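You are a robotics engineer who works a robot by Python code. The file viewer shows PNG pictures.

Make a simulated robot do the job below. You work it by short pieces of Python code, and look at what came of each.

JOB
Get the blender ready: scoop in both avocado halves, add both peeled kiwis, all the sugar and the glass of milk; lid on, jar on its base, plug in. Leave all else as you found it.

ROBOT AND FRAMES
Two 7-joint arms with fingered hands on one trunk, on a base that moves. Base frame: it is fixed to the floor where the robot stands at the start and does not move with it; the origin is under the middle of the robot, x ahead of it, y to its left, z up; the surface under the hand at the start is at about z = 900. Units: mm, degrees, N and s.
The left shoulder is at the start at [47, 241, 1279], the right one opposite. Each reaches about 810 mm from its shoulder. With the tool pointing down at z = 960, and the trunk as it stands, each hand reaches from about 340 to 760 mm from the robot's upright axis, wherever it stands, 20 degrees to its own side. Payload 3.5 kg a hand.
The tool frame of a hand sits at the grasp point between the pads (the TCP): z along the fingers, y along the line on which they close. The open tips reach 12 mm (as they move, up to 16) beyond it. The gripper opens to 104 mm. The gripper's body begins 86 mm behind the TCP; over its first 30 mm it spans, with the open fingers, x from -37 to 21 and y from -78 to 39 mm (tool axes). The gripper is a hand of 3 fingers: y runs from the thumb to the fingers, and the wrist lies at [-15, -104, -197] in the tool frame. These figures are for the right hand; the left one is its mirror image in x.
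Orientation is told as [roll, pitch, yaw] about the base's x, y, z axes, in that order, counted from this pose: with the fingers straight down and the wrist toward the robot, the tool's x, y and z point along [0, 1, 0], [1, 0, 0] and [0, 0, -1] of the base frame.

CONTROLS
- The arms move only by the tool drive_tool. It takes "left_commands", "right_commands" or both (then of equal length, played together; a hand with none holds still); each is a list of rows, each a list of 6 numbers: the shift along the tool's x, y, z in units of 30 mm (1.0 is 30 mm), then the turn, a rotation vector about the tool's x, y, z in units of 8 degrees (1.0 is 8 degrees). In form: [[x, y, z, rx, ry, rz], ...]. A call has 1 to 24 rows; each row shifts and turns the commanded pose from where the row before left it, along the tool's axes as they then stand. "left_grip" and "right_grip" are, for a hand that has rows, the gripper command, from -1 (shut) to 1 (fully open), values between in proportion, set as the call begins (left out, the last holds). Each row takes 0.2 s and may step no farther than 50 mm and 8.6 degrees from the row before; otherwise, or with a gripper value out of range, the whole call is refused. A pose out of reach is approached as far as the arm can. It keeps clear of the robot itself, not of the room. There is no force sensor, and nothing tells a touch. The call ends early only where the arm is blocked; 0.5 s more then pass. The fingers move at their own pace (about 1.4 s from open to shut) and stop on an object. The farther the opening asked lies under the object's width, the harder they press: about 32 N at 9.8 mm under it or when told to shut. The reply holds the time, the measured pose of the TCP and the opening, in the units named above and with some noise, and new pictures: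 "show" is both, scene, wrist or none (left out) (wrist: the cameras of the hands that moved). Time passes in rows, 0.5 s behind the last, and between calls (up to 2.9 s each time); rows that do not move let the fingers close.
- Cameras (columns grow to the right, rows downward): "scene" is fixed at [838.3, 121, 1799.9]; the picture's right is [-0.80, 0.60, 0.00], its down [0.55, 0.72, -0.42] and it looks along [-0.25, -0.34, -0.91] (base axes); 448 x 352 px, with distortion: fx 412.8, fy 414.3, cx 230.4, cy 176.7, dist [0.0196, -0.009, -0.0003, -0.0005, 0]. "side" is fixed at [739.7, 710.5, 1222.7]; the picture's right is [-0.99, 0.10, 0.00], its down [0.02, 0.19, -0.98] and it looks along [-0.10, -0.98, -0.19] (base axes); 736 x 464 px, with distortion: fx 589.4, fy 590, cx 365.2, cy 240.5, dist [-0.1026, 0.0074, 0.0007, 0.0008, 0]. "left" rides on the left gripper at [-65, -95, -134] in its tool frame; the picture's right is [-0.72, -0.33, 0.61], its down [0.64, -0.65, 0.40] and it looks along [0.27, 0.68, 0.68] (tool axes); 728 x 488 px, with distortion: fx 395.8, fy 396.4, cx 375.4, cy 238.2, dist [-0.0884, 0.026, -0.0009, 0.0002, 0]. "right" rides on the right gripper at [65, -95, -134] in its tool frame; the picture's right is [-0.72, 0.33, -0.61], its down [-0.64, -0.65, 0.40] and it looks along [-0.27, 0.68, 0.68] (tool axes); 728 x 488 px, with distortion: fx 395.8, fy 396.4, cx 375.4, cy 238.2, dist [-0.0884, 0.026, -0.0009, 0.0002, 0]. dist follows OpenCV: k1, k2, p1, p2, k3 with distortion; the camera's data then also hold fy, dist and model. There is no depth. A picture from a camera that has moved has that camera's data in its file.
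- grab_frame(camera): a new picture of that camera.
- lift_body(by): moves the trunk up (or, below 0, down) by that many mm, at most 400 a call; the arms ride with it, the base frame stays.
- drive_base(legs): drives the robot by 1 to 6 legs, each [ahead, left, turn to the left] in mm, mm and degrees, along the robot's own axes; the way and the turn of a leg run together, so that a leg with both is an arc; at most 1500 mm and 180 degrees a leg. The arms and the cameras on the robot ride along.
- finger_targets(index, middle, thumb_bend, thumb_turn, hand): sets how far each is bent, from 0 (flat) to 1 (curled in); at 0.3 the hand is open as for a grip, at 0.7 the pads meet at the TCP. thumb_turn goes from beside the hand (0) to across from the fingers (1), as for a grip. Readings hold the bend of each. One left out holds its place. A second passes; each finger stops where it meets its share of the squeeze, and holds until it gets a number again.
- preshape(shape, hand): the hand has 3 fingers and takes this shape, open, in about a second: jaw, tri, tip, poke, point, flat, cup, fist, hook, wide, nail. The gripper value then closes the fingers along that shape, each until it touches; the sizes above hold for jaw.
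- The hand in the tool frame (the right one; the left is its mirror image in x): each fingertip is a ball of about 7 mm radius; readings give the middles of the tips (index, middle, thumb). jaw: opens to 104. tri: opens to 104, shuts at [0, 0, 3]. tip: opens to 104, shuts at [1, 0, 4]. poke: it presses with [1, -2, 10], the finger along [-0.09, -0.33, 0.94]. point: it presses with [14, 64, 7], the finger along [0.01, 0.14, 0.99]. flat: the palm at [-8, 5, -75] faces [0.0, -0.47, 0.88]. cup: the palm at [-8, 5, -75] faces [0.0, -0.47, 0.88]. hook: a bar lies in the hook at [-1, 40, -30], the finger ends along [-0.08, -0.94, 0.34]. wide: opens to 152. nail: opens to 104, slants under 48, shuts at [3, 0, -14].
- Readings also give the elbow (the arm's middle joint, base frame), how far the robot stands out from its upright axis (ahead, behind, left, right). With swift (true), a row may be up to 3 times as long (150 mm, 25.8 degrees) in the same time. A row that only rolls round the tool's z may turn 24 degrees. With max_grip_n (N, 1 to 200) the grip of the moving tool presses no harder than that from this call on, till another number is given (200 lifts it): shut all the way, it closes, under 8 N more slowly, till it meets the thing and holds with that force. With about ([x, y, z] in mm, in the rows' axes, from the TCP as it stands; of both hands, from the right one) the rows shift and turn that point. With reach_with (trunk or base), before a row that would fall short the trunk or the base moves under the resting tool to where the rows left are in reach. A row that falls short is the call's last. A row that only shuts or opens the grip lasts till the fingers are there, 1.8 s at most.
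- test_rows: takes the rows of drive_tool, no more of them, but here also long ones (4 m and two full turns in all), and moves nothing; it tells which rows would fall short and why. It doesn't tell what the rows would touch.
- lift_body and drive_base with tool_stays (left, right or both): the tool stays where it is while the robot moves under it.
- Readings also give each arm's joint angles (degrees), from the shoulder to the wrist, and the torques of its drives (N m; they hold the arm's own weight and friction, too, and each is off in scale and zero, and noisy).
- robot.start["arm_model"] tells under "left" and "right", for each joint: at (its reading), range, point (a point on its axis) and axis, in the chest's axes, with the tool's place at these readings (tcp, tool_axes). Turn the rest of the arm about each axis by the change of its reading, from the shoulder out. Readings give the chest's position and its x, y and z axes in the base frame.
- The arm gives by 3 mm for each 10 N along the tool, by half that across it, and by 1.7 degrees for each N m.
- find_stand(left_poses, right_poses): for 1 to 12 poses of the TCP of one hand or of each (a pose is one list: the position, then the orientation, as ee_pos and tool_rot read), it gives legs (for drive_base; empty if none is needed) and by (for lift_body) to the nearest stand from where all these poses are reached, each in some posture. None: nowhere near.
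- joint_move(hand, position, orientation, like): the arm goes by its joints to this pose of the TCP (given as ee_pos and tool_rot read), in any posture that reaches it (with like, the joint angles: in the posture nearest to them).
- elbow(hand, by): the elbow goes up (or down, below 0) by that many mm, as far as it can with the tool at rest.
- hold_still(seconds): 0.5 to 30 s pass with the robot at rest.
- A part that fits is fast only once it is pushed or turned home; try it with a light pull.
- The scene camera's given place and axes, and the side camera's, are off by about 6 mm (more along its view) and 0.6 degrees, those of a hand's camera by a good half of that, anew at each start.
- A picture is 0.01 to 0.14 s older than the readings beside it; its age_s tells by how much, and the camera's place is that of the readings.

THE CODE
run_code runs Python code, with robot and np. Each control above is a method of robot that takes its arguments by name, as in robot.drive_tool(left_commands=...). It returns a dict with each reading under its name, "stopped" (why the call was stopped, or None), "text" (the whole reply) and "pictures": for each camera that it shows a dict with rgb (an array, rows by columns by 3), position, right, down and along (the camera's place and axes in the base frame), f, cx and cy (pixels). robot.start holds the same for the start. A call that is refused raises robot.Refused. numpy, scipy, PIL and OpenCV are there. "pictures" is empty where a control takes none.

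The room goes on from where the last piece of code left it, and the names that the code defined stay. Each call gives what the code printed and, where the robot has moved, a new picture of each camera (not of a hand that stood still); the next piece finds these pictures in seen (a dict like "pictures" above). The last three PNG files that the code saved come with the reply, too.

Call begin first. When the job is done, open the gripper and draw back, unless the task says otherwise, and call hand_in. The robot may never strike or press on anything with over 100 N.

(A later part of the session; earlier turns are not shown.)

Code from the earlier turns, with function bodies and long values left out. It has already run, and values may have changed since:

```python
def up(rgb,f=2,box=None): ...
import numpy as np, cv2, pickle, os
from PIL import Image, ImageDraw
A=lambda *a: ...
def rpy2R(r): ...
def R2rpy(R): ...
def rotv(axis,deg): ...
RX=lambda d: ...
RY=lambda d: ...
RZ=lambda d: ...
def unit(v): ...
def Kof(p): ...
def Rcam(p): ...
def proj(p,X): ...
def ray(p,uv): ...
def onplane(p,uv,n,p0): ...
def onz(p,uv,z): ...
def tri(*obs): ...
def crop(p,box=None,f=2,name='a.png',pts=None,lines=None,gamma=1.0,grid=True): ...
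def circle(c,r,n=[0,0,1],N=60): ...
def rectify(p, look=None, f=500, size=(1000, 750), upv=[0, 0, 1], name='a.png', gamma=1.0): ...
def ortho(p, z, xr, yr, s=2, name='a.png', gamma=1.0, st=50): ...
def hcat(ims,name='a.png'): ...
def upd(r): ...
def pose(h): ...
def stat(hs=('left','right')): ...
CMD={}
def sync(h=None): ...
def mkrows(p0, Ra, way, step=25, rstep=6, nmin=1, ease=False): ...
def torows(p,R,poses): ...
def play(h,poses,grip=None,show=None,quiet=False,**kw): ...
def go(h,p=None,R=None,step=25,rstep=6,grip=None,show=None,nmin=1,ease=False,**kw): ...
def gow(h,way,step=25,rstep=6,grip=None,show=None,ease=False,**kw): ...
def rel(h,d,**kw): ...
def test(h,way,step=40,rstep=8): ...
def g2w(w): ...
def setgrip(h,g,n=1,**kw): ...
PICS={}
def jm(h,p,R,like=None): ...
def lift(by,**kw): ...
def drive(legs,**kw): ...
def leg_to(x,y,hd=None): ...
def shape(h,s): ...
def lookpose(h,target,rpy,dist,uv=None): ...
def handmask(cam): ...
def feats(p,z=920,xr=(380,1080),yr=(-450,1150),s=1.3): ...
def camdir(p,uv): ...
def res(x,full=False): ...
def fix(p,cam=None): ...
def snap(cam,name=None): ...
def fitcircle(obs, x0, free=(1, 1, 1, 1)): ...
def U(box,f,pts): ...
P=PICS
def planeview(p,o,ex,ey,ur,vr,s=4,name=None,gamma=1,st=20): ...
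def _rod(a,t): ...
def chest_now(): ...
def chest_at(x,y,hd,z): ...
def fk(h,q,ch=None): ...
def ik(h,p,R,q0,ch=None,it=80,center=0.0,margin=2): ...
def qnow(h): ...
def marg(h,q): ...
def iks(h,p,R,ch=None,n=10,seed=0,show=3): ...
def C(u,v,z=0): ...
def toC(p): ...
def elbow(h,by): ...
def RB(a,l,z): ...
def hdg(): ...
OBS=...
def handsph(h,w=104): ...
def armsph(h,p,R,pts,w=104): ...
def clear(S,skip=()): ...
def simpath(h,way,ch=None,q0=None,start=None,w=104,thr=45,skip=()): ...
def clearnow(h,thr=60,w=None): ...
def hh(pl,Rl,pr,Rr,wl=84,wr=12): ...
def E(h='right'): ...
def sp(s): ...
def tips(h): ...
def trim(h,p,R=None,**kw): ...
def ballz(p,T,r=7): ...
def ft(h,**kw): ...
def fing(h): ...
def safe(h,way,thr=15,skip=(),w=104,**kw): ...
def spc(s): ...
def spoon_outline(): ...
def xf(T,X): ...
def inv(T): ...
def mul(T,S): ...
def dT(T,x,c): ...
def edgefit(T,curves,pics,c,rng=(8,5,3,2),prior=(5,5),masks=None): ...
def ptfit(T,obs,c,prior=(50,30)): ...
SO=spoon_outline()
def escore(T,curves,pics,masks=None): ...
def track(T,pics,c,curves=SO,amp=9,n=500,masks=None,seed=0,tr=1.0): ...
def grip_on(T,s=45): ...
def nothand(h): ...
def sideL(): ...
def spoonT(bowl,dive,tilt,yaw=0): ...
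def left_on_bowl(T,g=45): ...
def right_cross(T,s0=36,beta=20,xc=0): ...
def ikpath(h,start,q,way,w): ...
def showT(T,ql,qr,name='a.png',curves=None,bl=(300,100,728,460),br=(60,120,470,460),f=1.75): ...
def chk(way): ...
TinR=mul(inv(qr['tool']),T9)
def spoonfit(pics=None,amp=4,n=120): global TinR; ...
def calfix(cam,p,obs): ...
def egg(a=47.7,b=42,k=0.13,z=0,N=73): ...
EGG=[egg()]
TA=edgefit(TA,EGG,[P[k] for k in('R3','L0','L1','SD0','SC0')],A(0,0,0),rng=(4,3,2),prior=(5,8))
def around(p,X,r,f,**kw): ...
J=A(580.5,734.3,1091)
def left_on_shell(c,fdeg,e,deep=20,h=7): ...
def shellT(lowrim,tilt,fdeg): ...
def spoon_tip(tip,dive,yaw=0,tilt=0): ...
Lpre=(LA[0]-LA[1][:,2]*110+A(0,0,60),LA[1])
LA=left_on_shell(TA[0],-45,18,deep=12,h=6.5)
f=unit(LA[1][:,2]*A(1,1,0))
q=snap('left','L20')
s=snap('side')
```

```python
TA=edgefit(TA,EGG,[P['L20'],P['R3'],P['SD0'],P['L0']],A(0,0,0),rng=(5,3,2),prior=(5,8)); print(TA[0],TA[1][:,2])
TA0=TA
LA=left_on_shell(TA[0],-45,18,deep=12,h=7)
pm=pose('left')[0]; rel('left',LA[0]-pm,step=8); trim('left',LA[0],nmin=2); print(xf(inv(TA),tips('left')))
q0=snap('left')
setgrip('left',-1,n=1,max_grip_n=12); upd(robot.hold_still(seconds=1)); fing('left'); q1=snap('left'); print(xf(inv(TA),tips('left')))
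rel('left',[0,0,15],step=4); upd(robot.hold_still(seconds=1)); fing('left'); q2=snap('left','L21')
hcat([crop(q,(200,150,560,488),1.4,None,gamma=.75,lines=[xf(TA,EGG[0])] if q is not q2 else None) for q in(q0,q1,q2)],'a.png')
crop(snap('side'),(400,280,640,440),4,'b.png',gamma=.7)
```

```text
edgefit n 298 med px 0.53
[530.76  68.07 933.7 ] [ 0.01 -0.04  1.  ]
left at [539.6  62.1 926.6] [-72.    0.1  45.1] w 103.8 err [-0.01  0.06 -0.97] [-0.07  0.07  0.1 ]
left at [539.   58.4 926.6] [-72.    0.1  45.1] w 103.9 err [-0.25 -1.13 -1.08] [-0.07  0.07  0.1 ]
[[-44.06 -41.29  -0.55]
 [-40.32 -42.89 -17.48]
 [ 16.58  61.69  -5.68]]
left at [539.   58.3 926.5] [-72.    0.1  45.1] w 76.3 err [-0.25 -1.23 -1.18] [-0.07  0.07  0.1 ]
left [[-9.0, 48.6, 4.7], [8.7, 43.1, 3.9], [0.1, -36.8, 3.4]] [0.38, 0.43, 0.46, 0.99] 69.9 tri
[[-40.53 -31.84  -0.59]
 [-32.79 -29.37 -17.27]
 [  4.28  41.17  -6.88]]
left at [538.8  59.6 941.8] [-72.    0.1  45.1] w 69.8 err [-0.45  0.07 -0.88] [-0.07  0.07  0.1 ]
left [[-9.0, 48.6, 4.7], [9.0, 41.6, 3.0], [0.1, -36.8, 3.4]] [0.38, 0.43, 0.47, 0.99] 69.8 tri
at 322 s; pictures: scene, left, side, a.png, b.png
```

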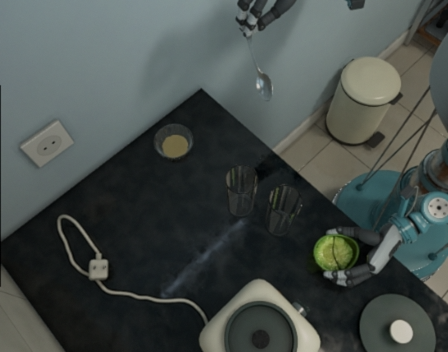

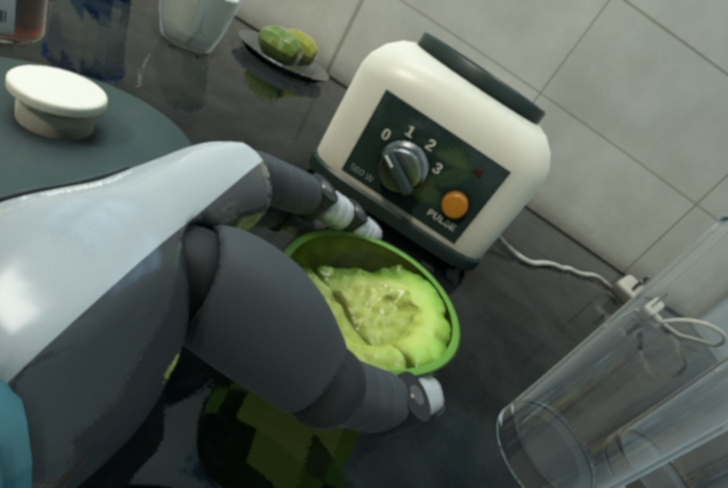

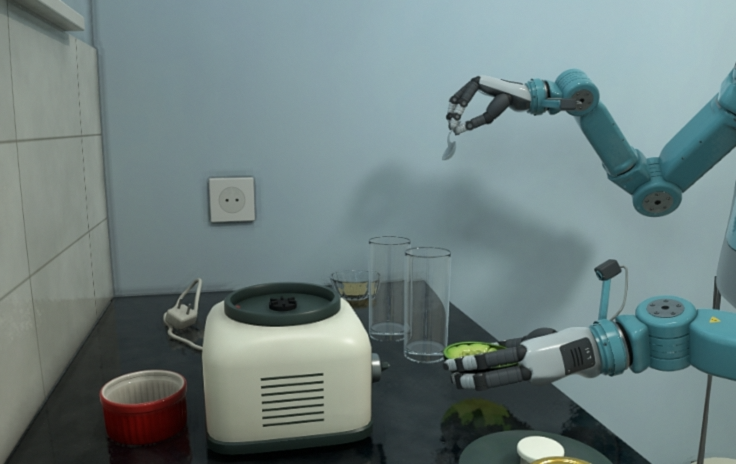

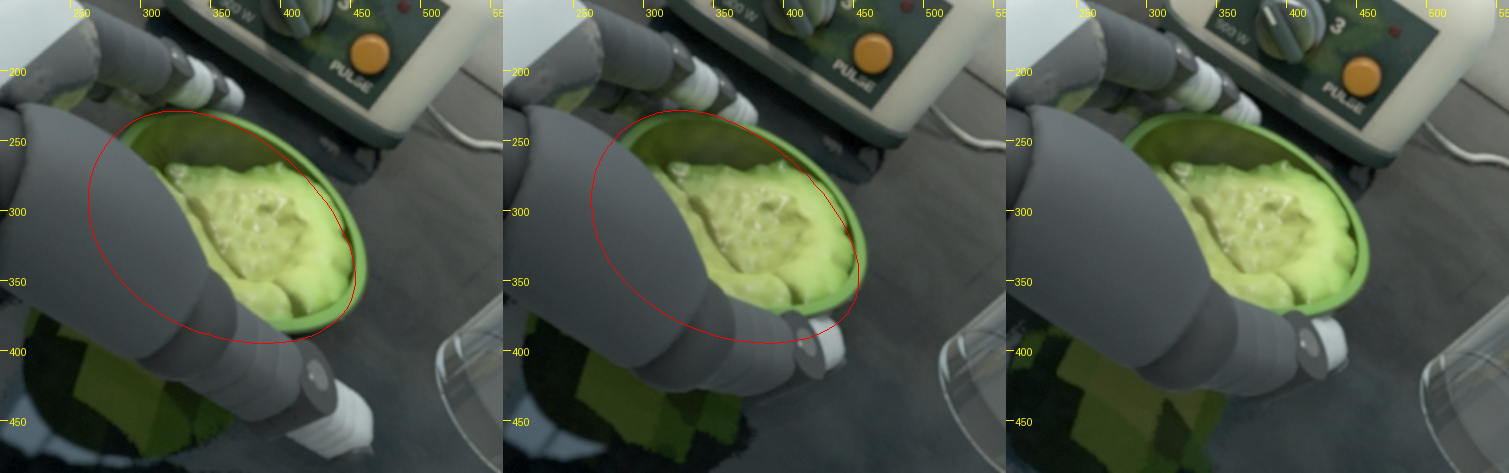

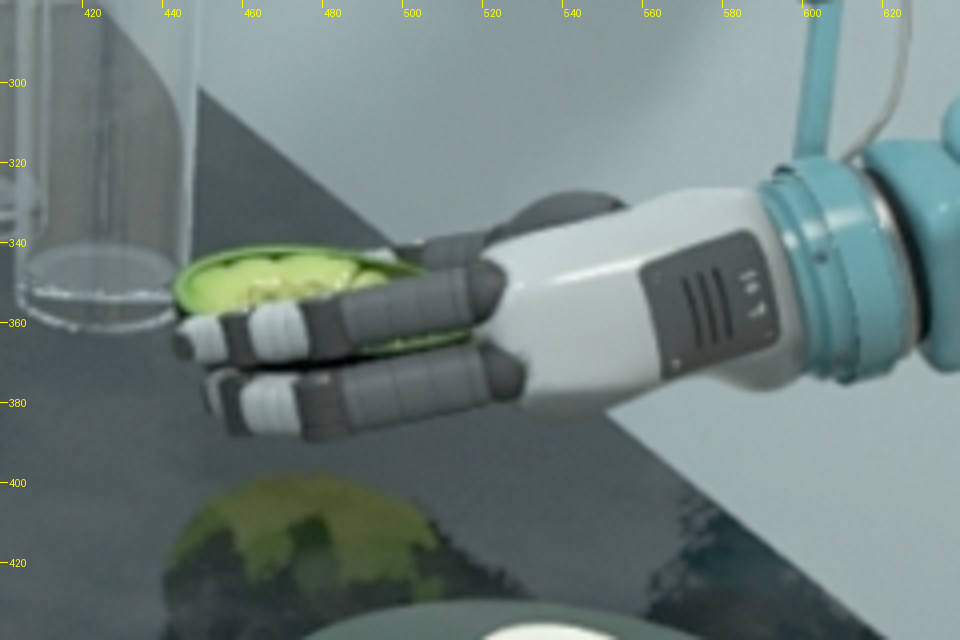

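```python
q=P['L21']; s=snap('side'); c=snap('scene')
def handmask_dyn(h,w):
    m=np.ones((488,728),np.uint8)*255
    if w>50: poly=np.array([(385,235),(330,170),(260,135),(190,135),(0,175),(0,488),(440,470),(452,380),(405,368),(352,345),(335,305),(285,255)])
    cv2.fillPoly(m,[poly.astype(np.int32)],0)
    def f(uv,cv_):
        i=np.clip(np.round(np.nan_to_num(uv)).astype(int),[0,0],[727,487]); return m[i[:,1],i[:,0]]>0
    return f
mL=handmask_dyn('left',80)
Tg=(TA[0]+A(6,-3,15),TA[1]); Tg=track(Tg,[q,c],A(0,0,0),curves=EGG,amp=5,n=300,tr=3,masks=[mL,None])
AinL=mul(inv(q['tool']),Tg); print(Tg[0],Tg[1].T,AinL[0],AinL[1].T)
hcat([around(q,Tg[0],130,2,lines=[xf(Tg,EGG[0])]),around(c,Tg[0],43,6,lines=[xf(Tg,EGG[0])]),around(s,Tg[0],52,5,lines=[xf(Tg,EGG[0])])],'a.png')
del OBS['avoA']
Rl=CMD['left'][1]
way=[(A(530,90,1080),Rl),(A(590,150,1170),RZ(-45)@Rl)]
simpath('left',way); safe('left',way,step=15,rstep=4,thr=10); E('left'); fing('left'); snap('left','L22')
print(hh(*CMD['left'],*CMD['right']))
```

```text
edgefit n 101 med px 0.38
score 5.87
[531.98  69.13 950.24] [[-0.96  0.27  0.01]
 [-0.27 -0.96 -0.08]
 [-0.02 -0.08  1.  ]] [ -5.05   2.11 -13.41] [[ 0.26 -0.49 -0.83]
 [-0.07 -0.87  0.49]
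 [-0.96 -0.07 -0.26]]
sim left err 0.1 minmarg 9 q [ 25.  83. -40. 117.  34.  -3. 121.] elbC [ 364.  503. 1283.] {}
left at [ 589.5  149.7 1170.3] [-72.    0.3  -0.1] w 69.5 err [-0.5 -0.3  0.3] [ 0.   0.3 -0.1]
   elbow C [ 362.02  501.7  1280.7 ] q [25.1, 83.2, -39.5, 116.9, 35.9, -2.7, 119.9]
left [[-9.0, 48.6, 4.7], [9.0, 41.6, 3.0], [0.1, -36.8, 3.4]] [0.38, 0.43, 0.47, 0.99] 69.5 tri
(404, 'hand11', 'hand12')
at 327 s; pictures: scene, left, side, a.png
```

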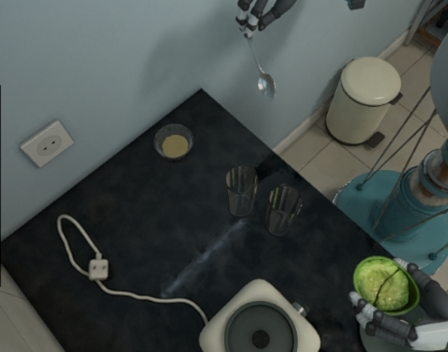

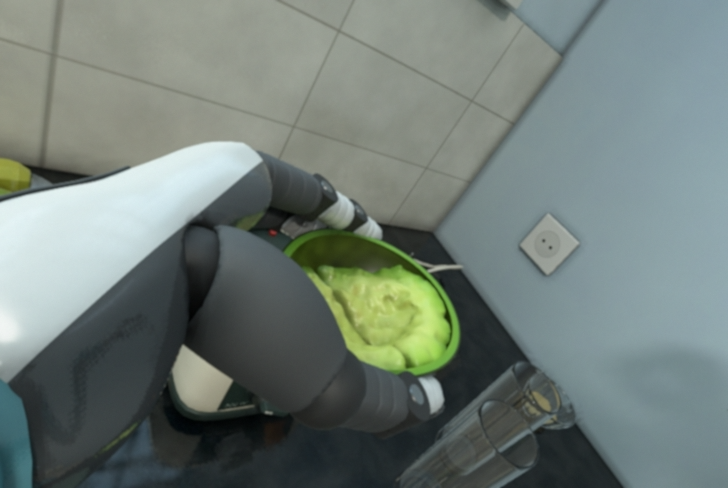

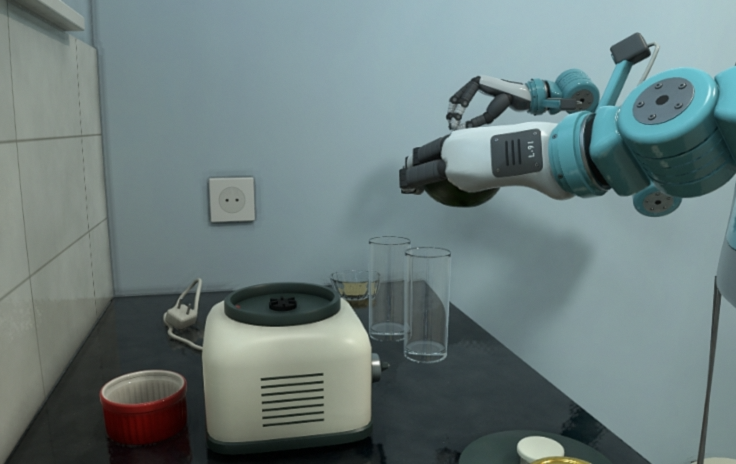

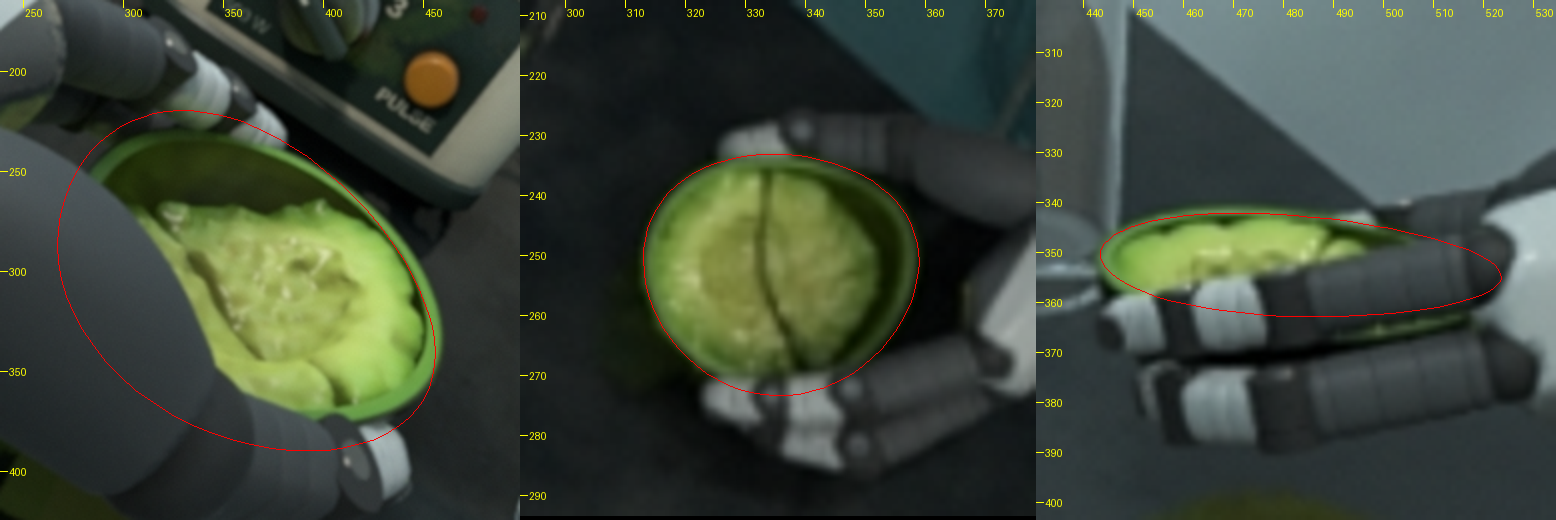

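```python
lift(40); stat()
safe('left',[(RB(540,210,1215),RZ(-22)@CMD['left'][1])],step=15,rstep=4)
drive([[0,0,7-hdg()]]); drive([leg_to(0,690,7)]); stat(); fing('left'); fing('right')
ql=snap('left','L23'); qr=snap('right','R32')
```

```text
left [590.7, 148.9, 1209.7] [-71.9, 0.3, 0.0] w 69.5 q [23.7, 81.5, -37.8, 115.6, 58.1, -4.0, 97.0] elb [296.4, 545.4, 1316.4]
right [476.1, -312.0, 1259.5] [10.3, -44.9, -17.1] w 0.2 q [28.3, 26.1, -13.2, 124.1, 16.3, -59.0, 26.9] elb [60.9, -338.0, 1130.9]
t 328.1 base [28.1, 68.7, -21.3] chest [42.1, 67.4, 1364.5]
left at [ 606.8   67.7 1215.5] [-72.   -0.2 -21.9] w 69.4 err [-0.7 -0.5  0.5] [-0.28 -0.43  0.1 ]
base [29.7, 70.2, 6.1]
base [-6.6, 691.3, 6.9]
left [505.3, 966.0, 1215.4] [-72.1, -0.1, 6.6] w 69.1 q [41.8, 56.1, -37.9, 92.0, 118.5, -36.6, 23.1] elb [107.2, 1193.8, 1240.6]
right [571.3, 569.4, 1259.8] [10.2, -44.9, 11.4] w 0.2 q [28.3, 26.1, -13.2, 124.1, 16.3, -59.1, 26.9] elb [216.3, 350.9, 1131.0]
t 336.0 base [-6.6, 691.3, 6.9] chest [9.3, 696.6, 1365.0]
left [[-9.0, 48.7, 4.4], [9.0, 41.6, 3.0], [0.1, -36.8, 3.4]] [0.38, 0.43, 0.47, 0.99] 69.1 tri
right [[8.8, 2.9, 4.1], [-7.8, 4.1, 2.7], [1.1, -7.5, 3.5]] [0.7, 0.71, 0.7, 1.0] 0.2 tri
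at 336 s; pictures: scene, right, left, side
```

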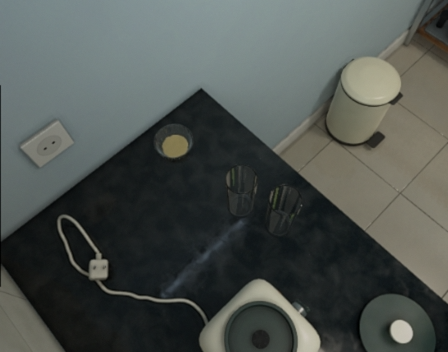

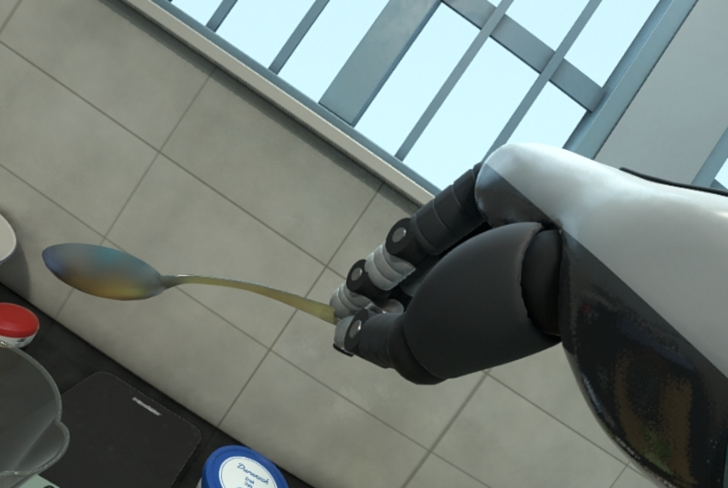

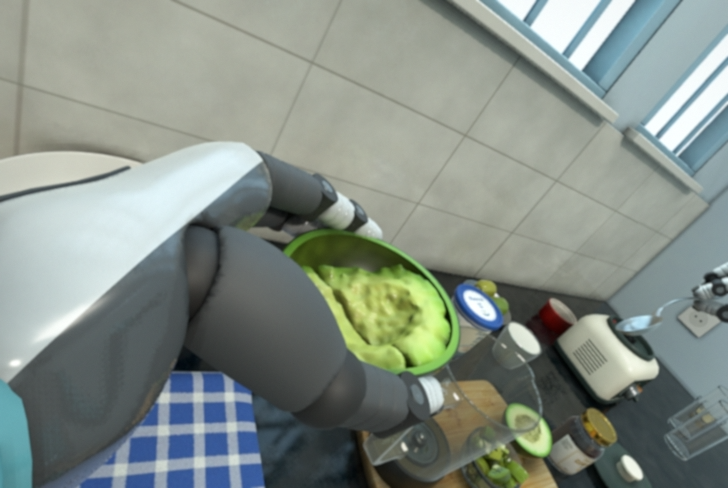

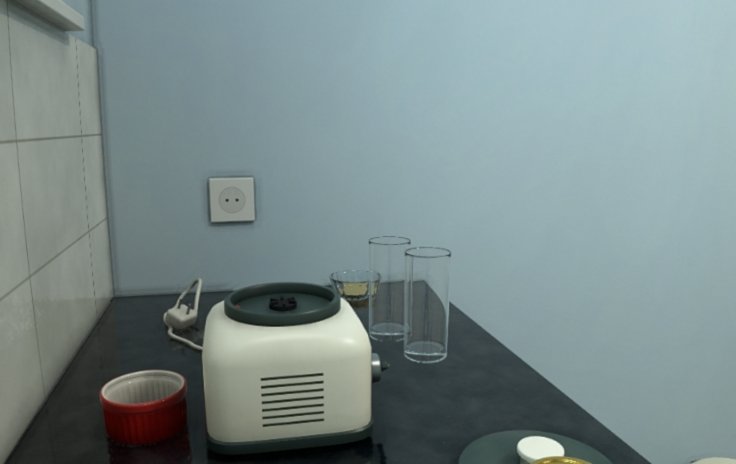

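```python
Rl=CMD['left'][1]; cshell=J+A(0,35,75); pl=cshell-Rl@AinL[0]
pr,Rr=lookpose('right',cshell,[5,-12,20],330,uv=(200,170)); print(pr,hh(pl,Rl,pr,Rr,80,5),xf(mul((pr,Rr),TinR),A(168,0,7.7)))
safe('right',[(pr,Rr)],w=5,step=15,rstep=4)
safe('left',[(A(560,860,1200),Rl),(pl,Rl)],step=15,w=80); E('left')
ql=snap('left','L24'); qr=snap('right','R33')
Tg=mul(ql['tool'],AinL); EGG=[egg(47,41.3)]
Tg=track(Tg,[ql,qr],A(0,0,0),curves=EGG,amp=9,n=600,tr=4,masks=[mL,nothand('right')]); AinL=mul(inv(ql['tool']),Tg); print(Tg[0],Tg[1].T,AinL[0],AinL[1].T)
hcat([around(ql,Tg[0],150,2.3,lines=[xf(Tg,EGG[0]),circle(J,60.7)]),around(qr,Tg[0],115,3,lines=[xf(Tg,EGG[0]),circle(J,60.7)])],'a.png')
```

```text
[ 508.85  611.5  1261.23] (149, 'hand11', 'hand8') [[ 450.33  720.13 1208.2 ]]
right at [ 508.7  612.2 1261.5] [  4.8 -11.9  19.7] w 0.2 err [-0.15  0.7   0.27] [-0.22  0.03 -0.34]
left at [ 580.9  758.2 1155.5] [-72.1  -0.1   6.6] w 68.7 err [ 1.19  0.28 -1.57] [0. 0. 0.]
   elbow C [ 342.68 1048.31 1203.6 ] q [54.5, 27.5, -60.5, 79.8, 83.8, -19.2, 50.2]
edgefit n 108 med px 0.49
score 6.73
[ 584.    769.81 1164.53] [[-0.39  0.92  0.  ]
 [-0.92 -0.39  0.05]
 [ 0.04  0.02  1.  ]] [ -3.88   5.65 -13.  ] [[ 0.29 -0.28 -0.91]
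 [-0.13 -0.96  0.25]
 [-0.95  0.05 -0.32]]
at 344 s; pictures: scene, right, left, side, a.png
```

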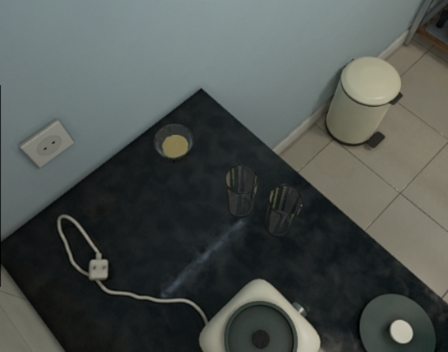

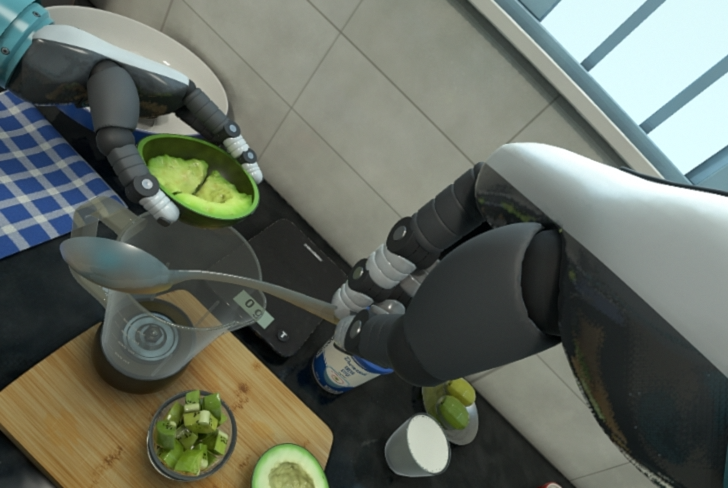

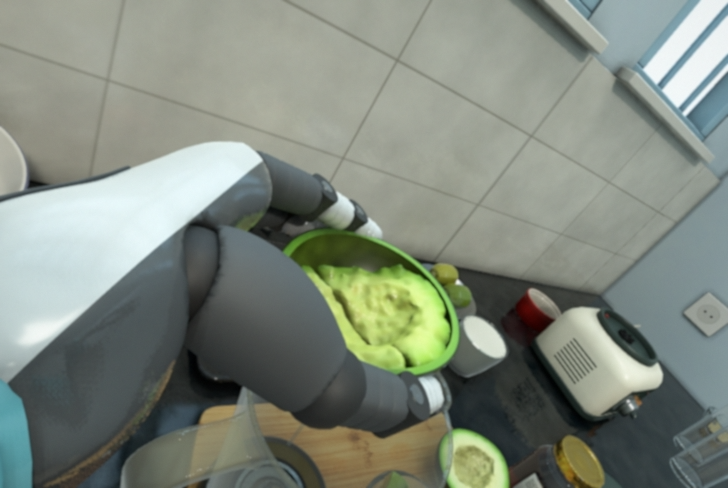

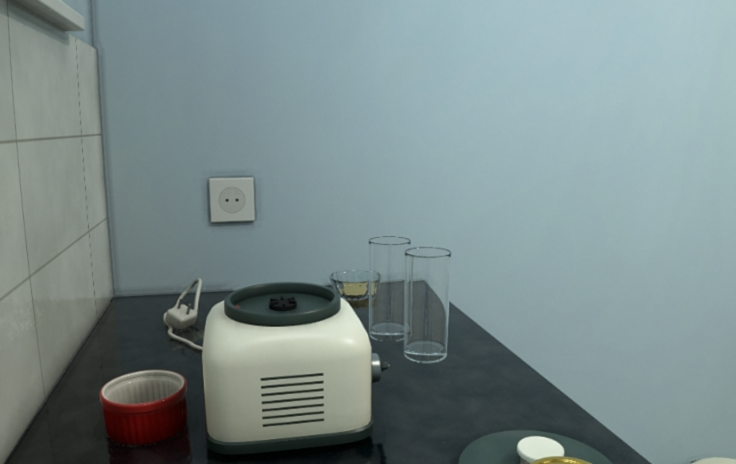

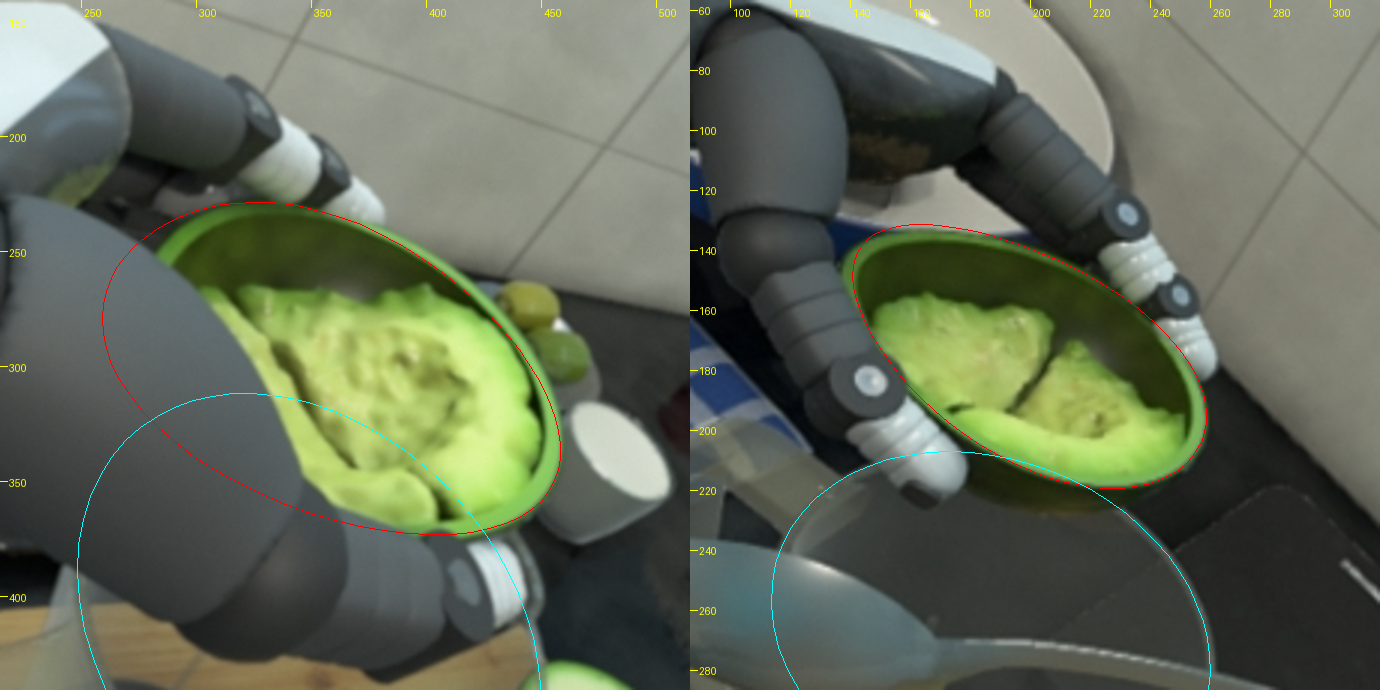

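```python
def shellframe(TinL):
    n=TinL[1][:,2]; x=unit(A(0,0,1)-n*n[2]); return (TinL[0],np.c_[x,np.cross(n,x),n])
SinL=shellframe(AinL); FD=-83
def shellT(lowrim,tilt,fdeg=FD,roll=0):
    R=RZ(fdeg)@RY(tilt)@RX(roll); return (A(lowrim)-R@A(46,0,0),R)
def Lpose(low,tilt,roll=0): return mul(shellT(low,tilt,FD,roll),inv(SinL))
fv=A(np.cos(np.radians(FD)),np.sin(np.radians(FD)),0)
LOW=J-fv*12+A(0,0,42)
T,ps=spoonfit(amp=5,n=200)
def Rpose(tip,dive,yaw=FD+90,tilt=0): return mul(spoon_tip(tip,dive,yaw,tilt),inv(TinR))
r0=Rpose(LOW+fv*45+A(0,0,45),40,tilt=10)
L30=Lpose(LOW,30); print(clear(armsph('left',*L30,None,70))['jar'],clear(armsph('right',*r0,None,5))['jar'],hh(*L30,*r0,70,5))
safe('right',[(pose('right')[0]+A(0,-40,0),None),r0],w=5,step=15,rstep=5); E()
safe('left',[L30],w=70,rstep=3,step=10); 
def both(name='a.png',T=None,bl=(230,170,530,440),br=None,lines=None,fl=2.3,fr=2.3):
    ql=snap('left'); qr=snap('right'); c=proj(qr,xf(mul(ql['tool'],SinL),A(10,0,-10)))[0]
    br=br or (np.clip(c[0]-150,0,400),np.clip(c[1]-135,0,218),np.clip(c[0]-150,0,400)+330,np.clip(c[1]-135,0,218)+270)
    im=hcat([crop(ql,bl,fl,None,gamma=.8,lines=lines),crop(qr,br,fr,None,gamma=.8,lines=lines)],name); return ql,qr
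ql,qr=both()
```

```text
tip in tool [114.68 -28.56  67.19] normal [0.13 0.97 0.19] grip at [33.75 -2.41  7.33] score 7.1
(33, 'hand8') (170, 'hand11') (194, 'hand8', 'hand8')
right at [ 597.9  597.7 1266. ] [-52.3 -61.7  87.7] w 0.2 err [ 0.92 -0.5   0.56] [-0.13  0.16  0.07]
   elbow C [ 262.69  226.49 1222.1 ] q [43.6, 51.6, -48.9, 102.5, 60.7, 12.0, -20.9]
left at [ 570.4  779.7 1143.5] [-41.5  -2.    5. ] w 68.7 err [0.95 0.03 0.01] [-0.17 -0.09  0.18]
at 350 s; pictures: scene, right, left, side, a.png
```

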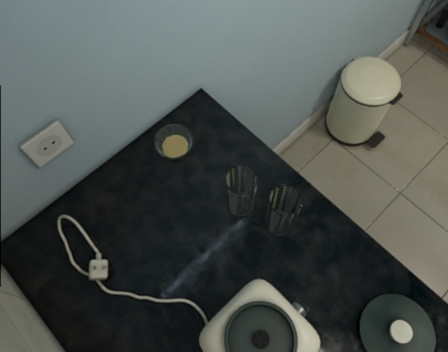

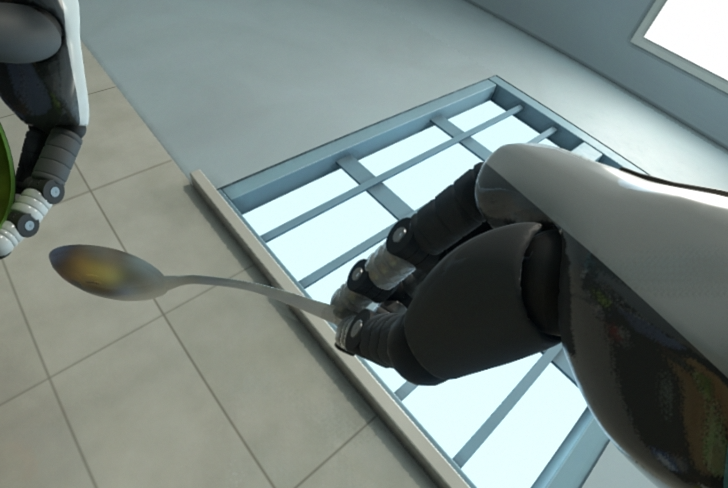

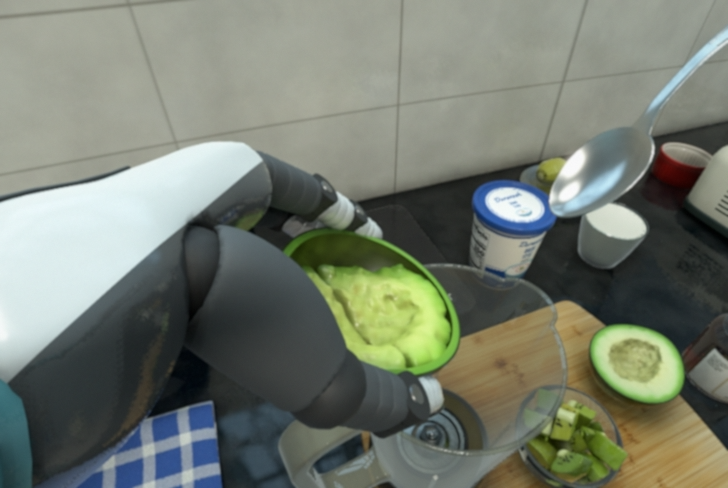

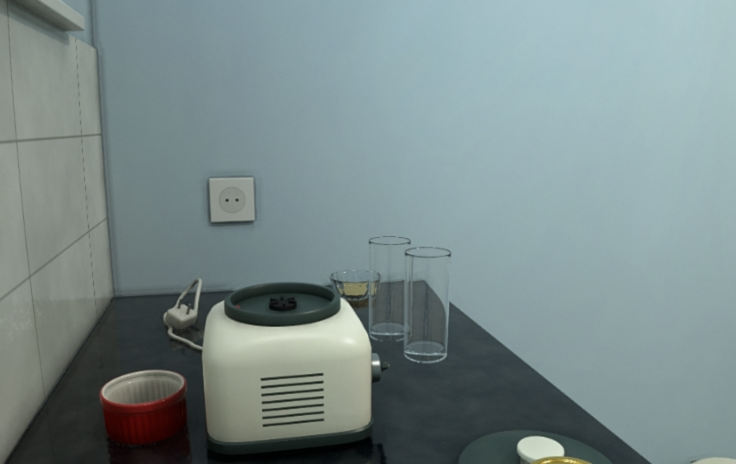

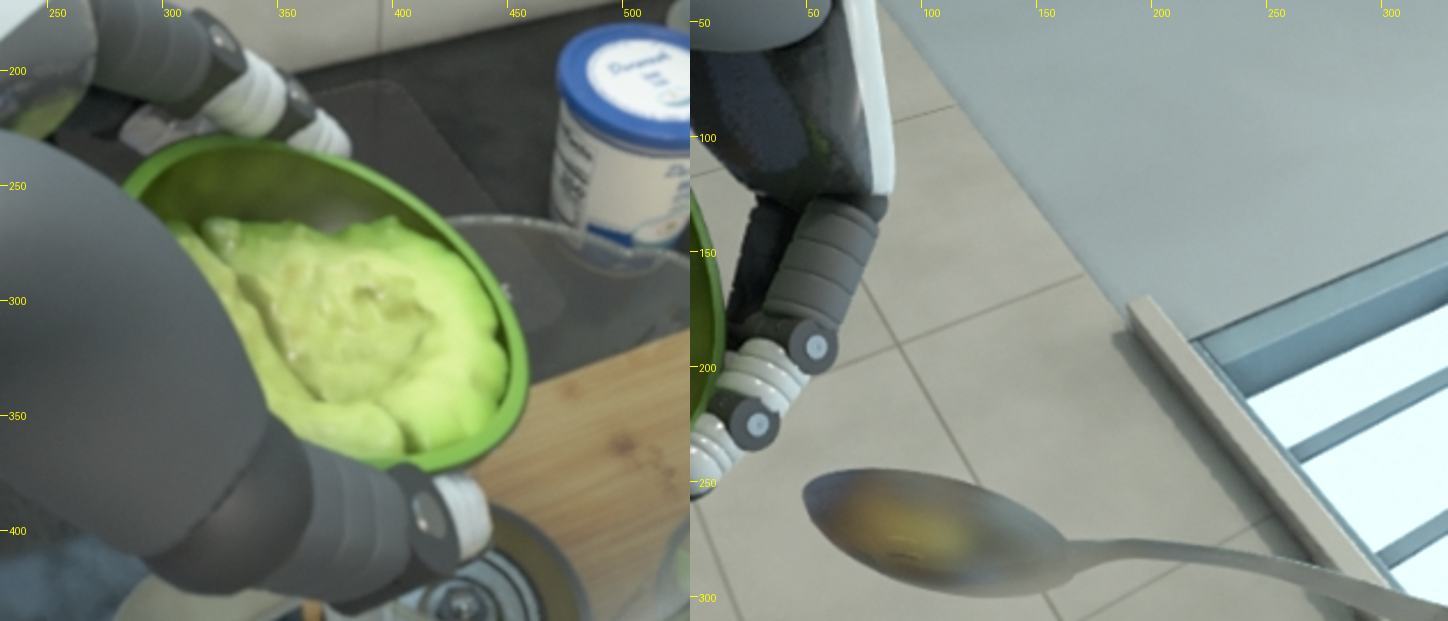

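```python
T,ps=spoonfit('both',amp=4,n=300)
def Snow(): return mul(pose('left'),SinL)
def Scmd(): return mul(CMD['left'],SinL)
def tipS(): return xf(mul(inv(Snow()),mul(pose('right'),TinR)),A(168,0,7.7))[0]
def Rin(tipS_,dive,yaw=None,tilt=10,S=None):
    S=S or Snow(); return Rpose(xf(S,A(tipS_))[0],dive,FD+90 if yaw is None else yaw,tilt)
L45=Lpose(LOW,45); safe('left',[L45],w=70,rstep=3,step=10)
way=[Rin([14,0,25],45),Rin([8,0,-6],45)]
print([hh(*CMD['left'],*w,70,5) for w in way])
safe('right',way,w=5,step=10,rstep=4); print(tipS())
ql,qr=both(bl=(230,130,560,440),lines=[xf(mul(pose('right'),TinR),SO[1]),xf(mul(pose('left'),AinL),EGG[0])],fl=2.2)
```

```text
tip in tool [113.57 -34.76  63.58] normal [0.2  0.96 0.18] grip at [34.94 -1.26  6.58] score 6.2
left at [ 571.2  774.1 1151.8] [-26.3  -1.2   4.5] w 68.7 err [ 1.28 -1.71 -0.23] [0.02 0.09 0.11]
[(101, 'hand12', 'hand5'), (77, 'hand12', 'hand5')]
right at [ 588.3  681.8 1249.4] [-51.8 -59.7  84. ] w 0.2 err [ 1.62  1.44 -0.94] [0.03 0.14 0.  ]
[ 7.97  1.55 -7.67]
at 354 s; pictures: scene, right, left, side, a.png
```

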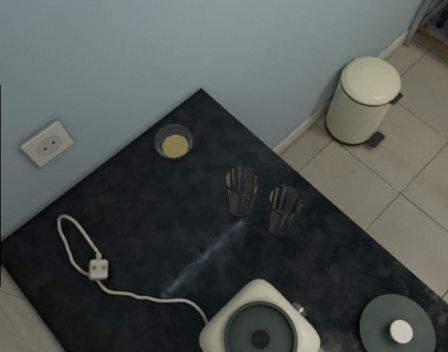

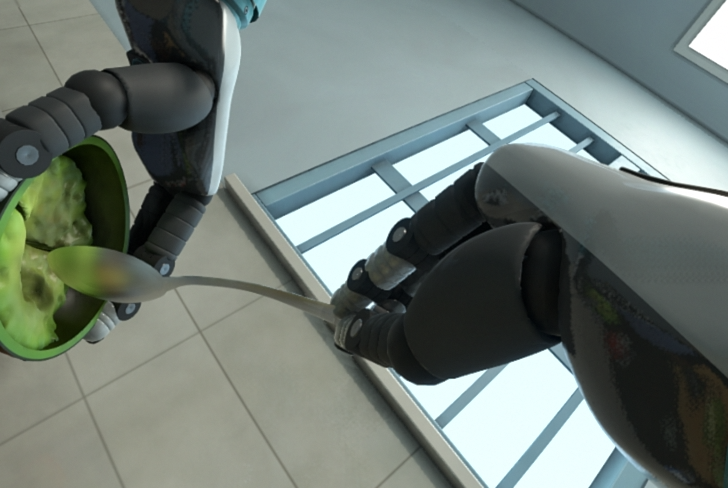

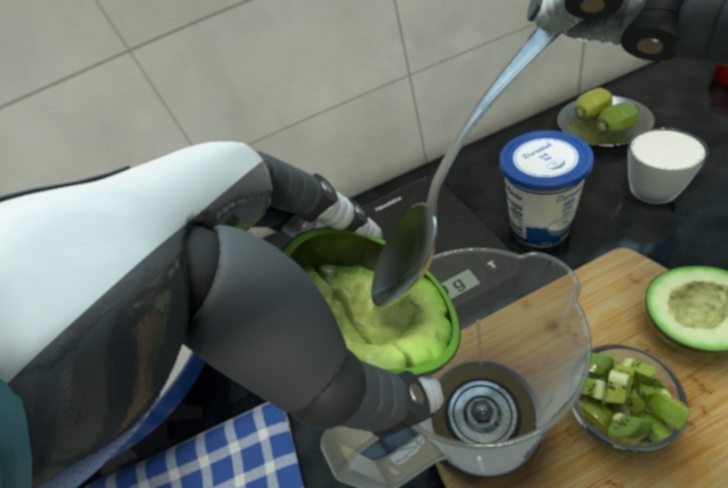

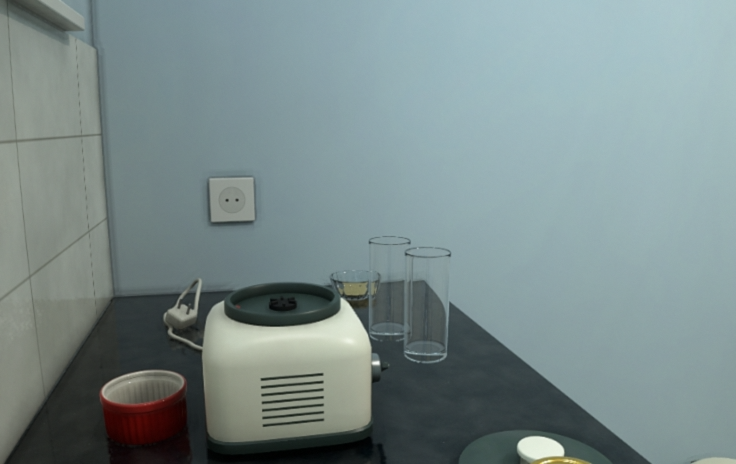

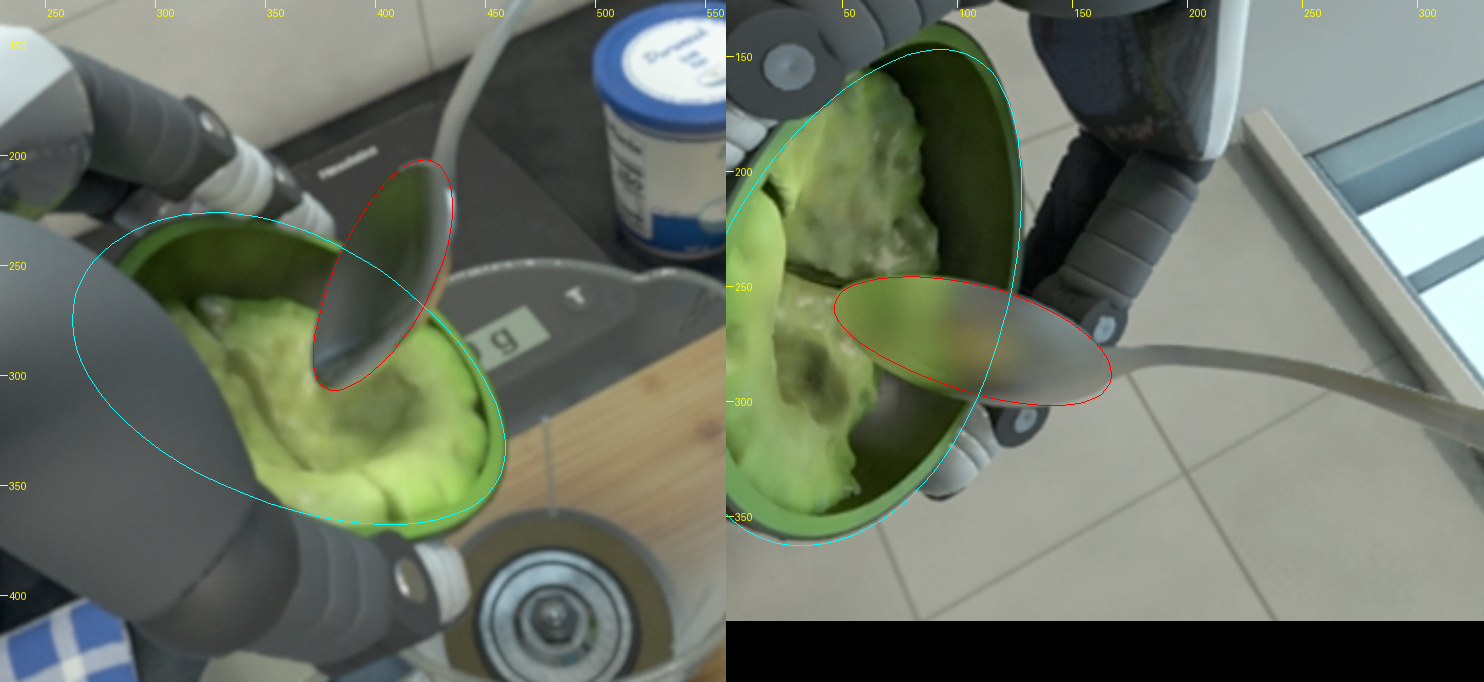

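```python
PICS['A_l0'],PICS['A_r0']=ql,qr
Tg=track(mul(ql['tool'],AinL),[ql,qr],A(0,0,0),curves=EGG,amp=6,n=400,tr=2.5,masks=[mL,nothand('right')]); AinL=mul(inv(ql['tool']),Tg); print(AinL[0],AinL[1].T); SinL=shellframe(AinL)
def strip(frames,name='a.png',f=1.7):
    top=hcat([crop(l,(260,170,500,410),f,None,gamma=.8,lines=L) for l,r,L in frames],'t.png'); bot=hcat([crop(r,(0,120,240,380),f,None,gamma=.8,lines=L) for l,r,L in frames],'t.png')
    o=Image.new('RGB',(top.width,top.height+bot.height)); o.paste(top,(0,0)); o.paste(bot,(0,top.height)); o.save(name); os.remove('t.png')
def frame():
    l=snap('left'); r=snap('right'); return l,r,[xf(mul(r['tool'],TinR),SO[1]),xf(mul(l['tool'],AinL),EGG[0])]
fr=[]
for z in (-13,-18,-23):
    go('right',*Rin([10,0,z],45),step=3,quiet=True); print(tipS()); fr.append(frame())
strip(fr,f=2); fing('right'); fing('left')
```

```text
edgefit n 80 med px 0.45
score 4.67
[ -5.08   5.73 -12.57] [[ 0.31 -0.25 -0.92]
 [-0.11 -0.97  0.23]
 [-0.95  0.03 -0.32]]
[  9.46   1.19 -13.5 ]
[  7.82   0.61 -18.34]
[  8.69   0.4  -22.48]
right [[9.3, 3.1, 3.9], [-8.7, 3.6, 3.0], [0.4, -7.7, 3.2]] [0.7, 0.71, 0.71, 1.0] 0.2 tri
left [[-7.7, 48.5, 4.9], [9.0, 41.6, 3.0], [0.1, -36.8, 3.4]] [0.38, 0.43, 0.47, 1.0] 68.9 tri
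at 357 s; pictures: scene, right, side, a.png
```

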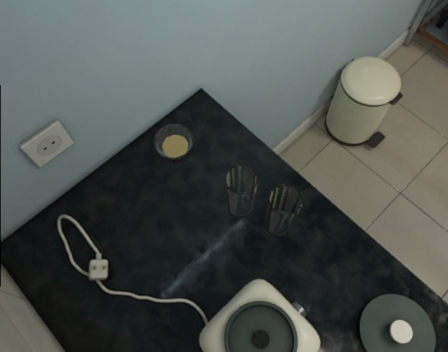

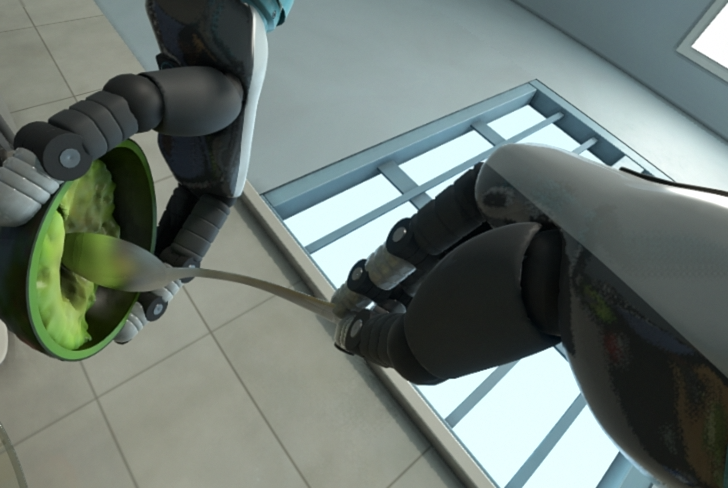

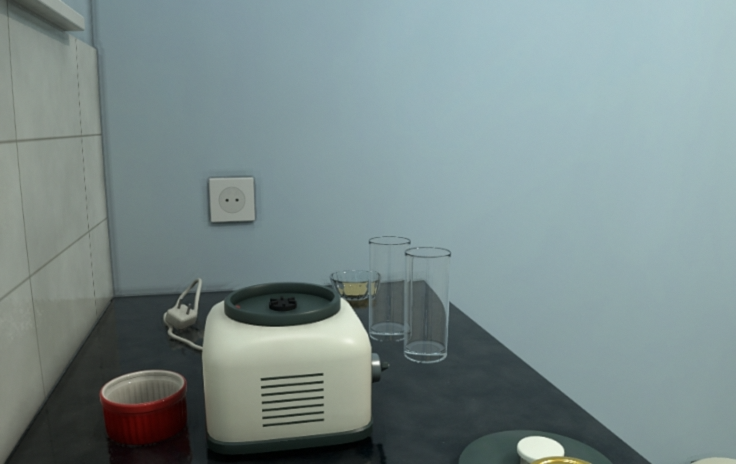

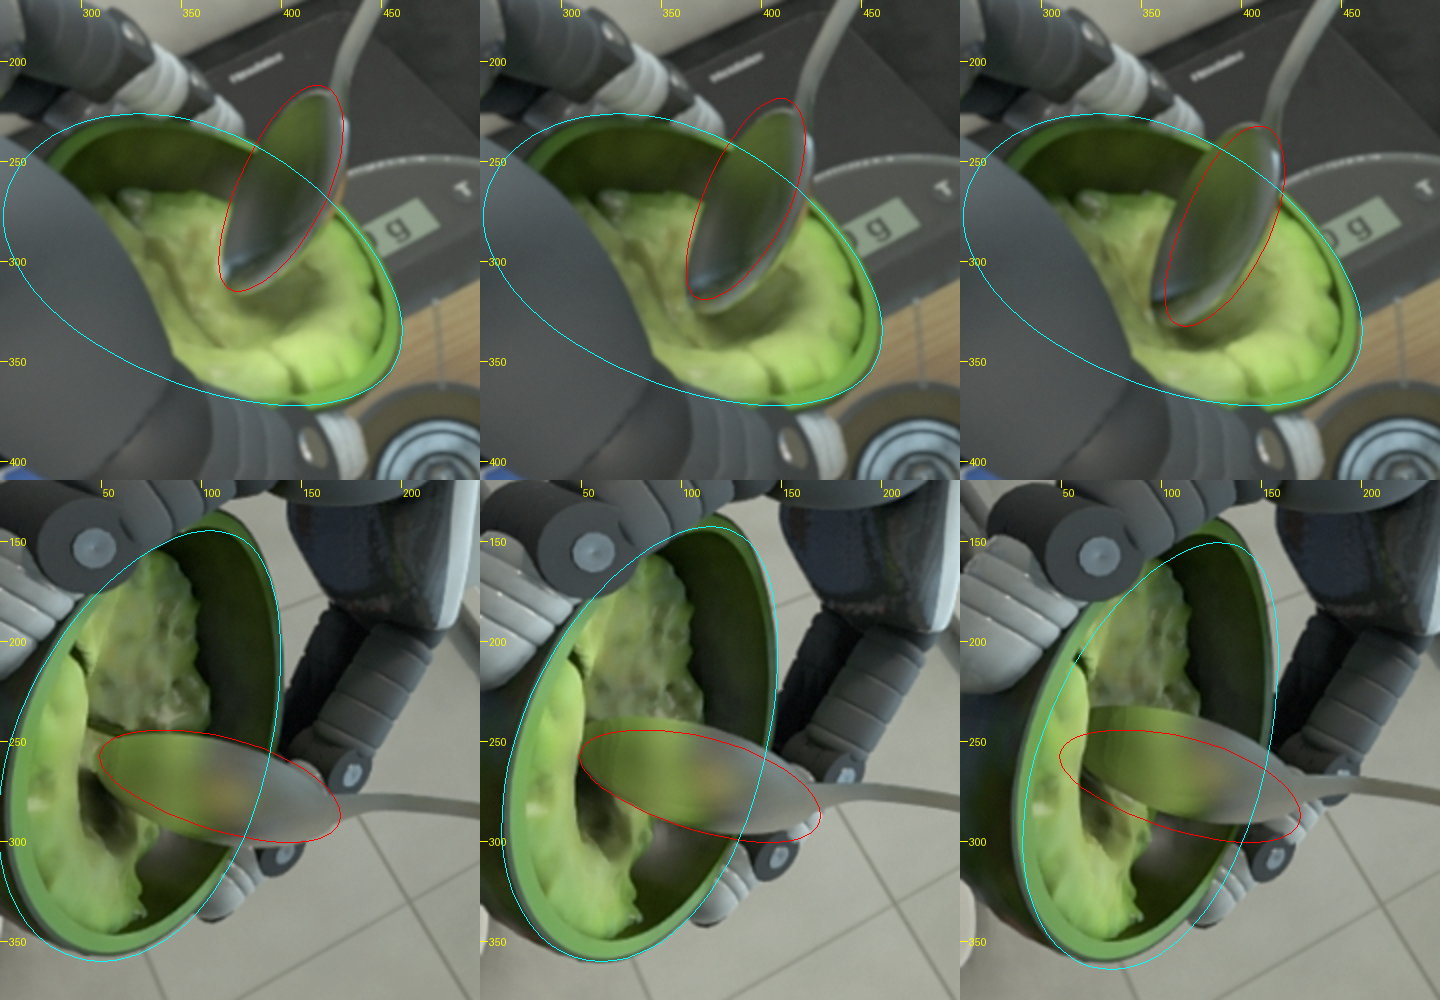

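```python
fr=[]
for t in ([17,-1,-20],[24,-2,-18],[30,-3,-15]):
    go('right',*Rin(t,45),step=3,quiet=True); print(tipS()); fr.append(frame())
strip(fr,f=2); fing('right'); fing('left')
```

```text
[ 17.27  -0.18 -20.42]
[ 22.51  -2.22 -18.8 ]
[ 28.47  -3.88 -14.69]
right [[8.3, 4.1, 3.7], [-9.2, 4.1, 3.5], [0.4, -7.7, 3.2]] [0.7, 0.71, 0.71, 1.0] 0.2 tri
left [[-7.7, 48.5, 4.9], [9.0, 41.6, 3.0], [0.1, -36.8, 3.4]] [0.38, 0.44, 0.47, 0.99] 69.0 tri
at 361 s; pictures: scene, right, side, a.png
```

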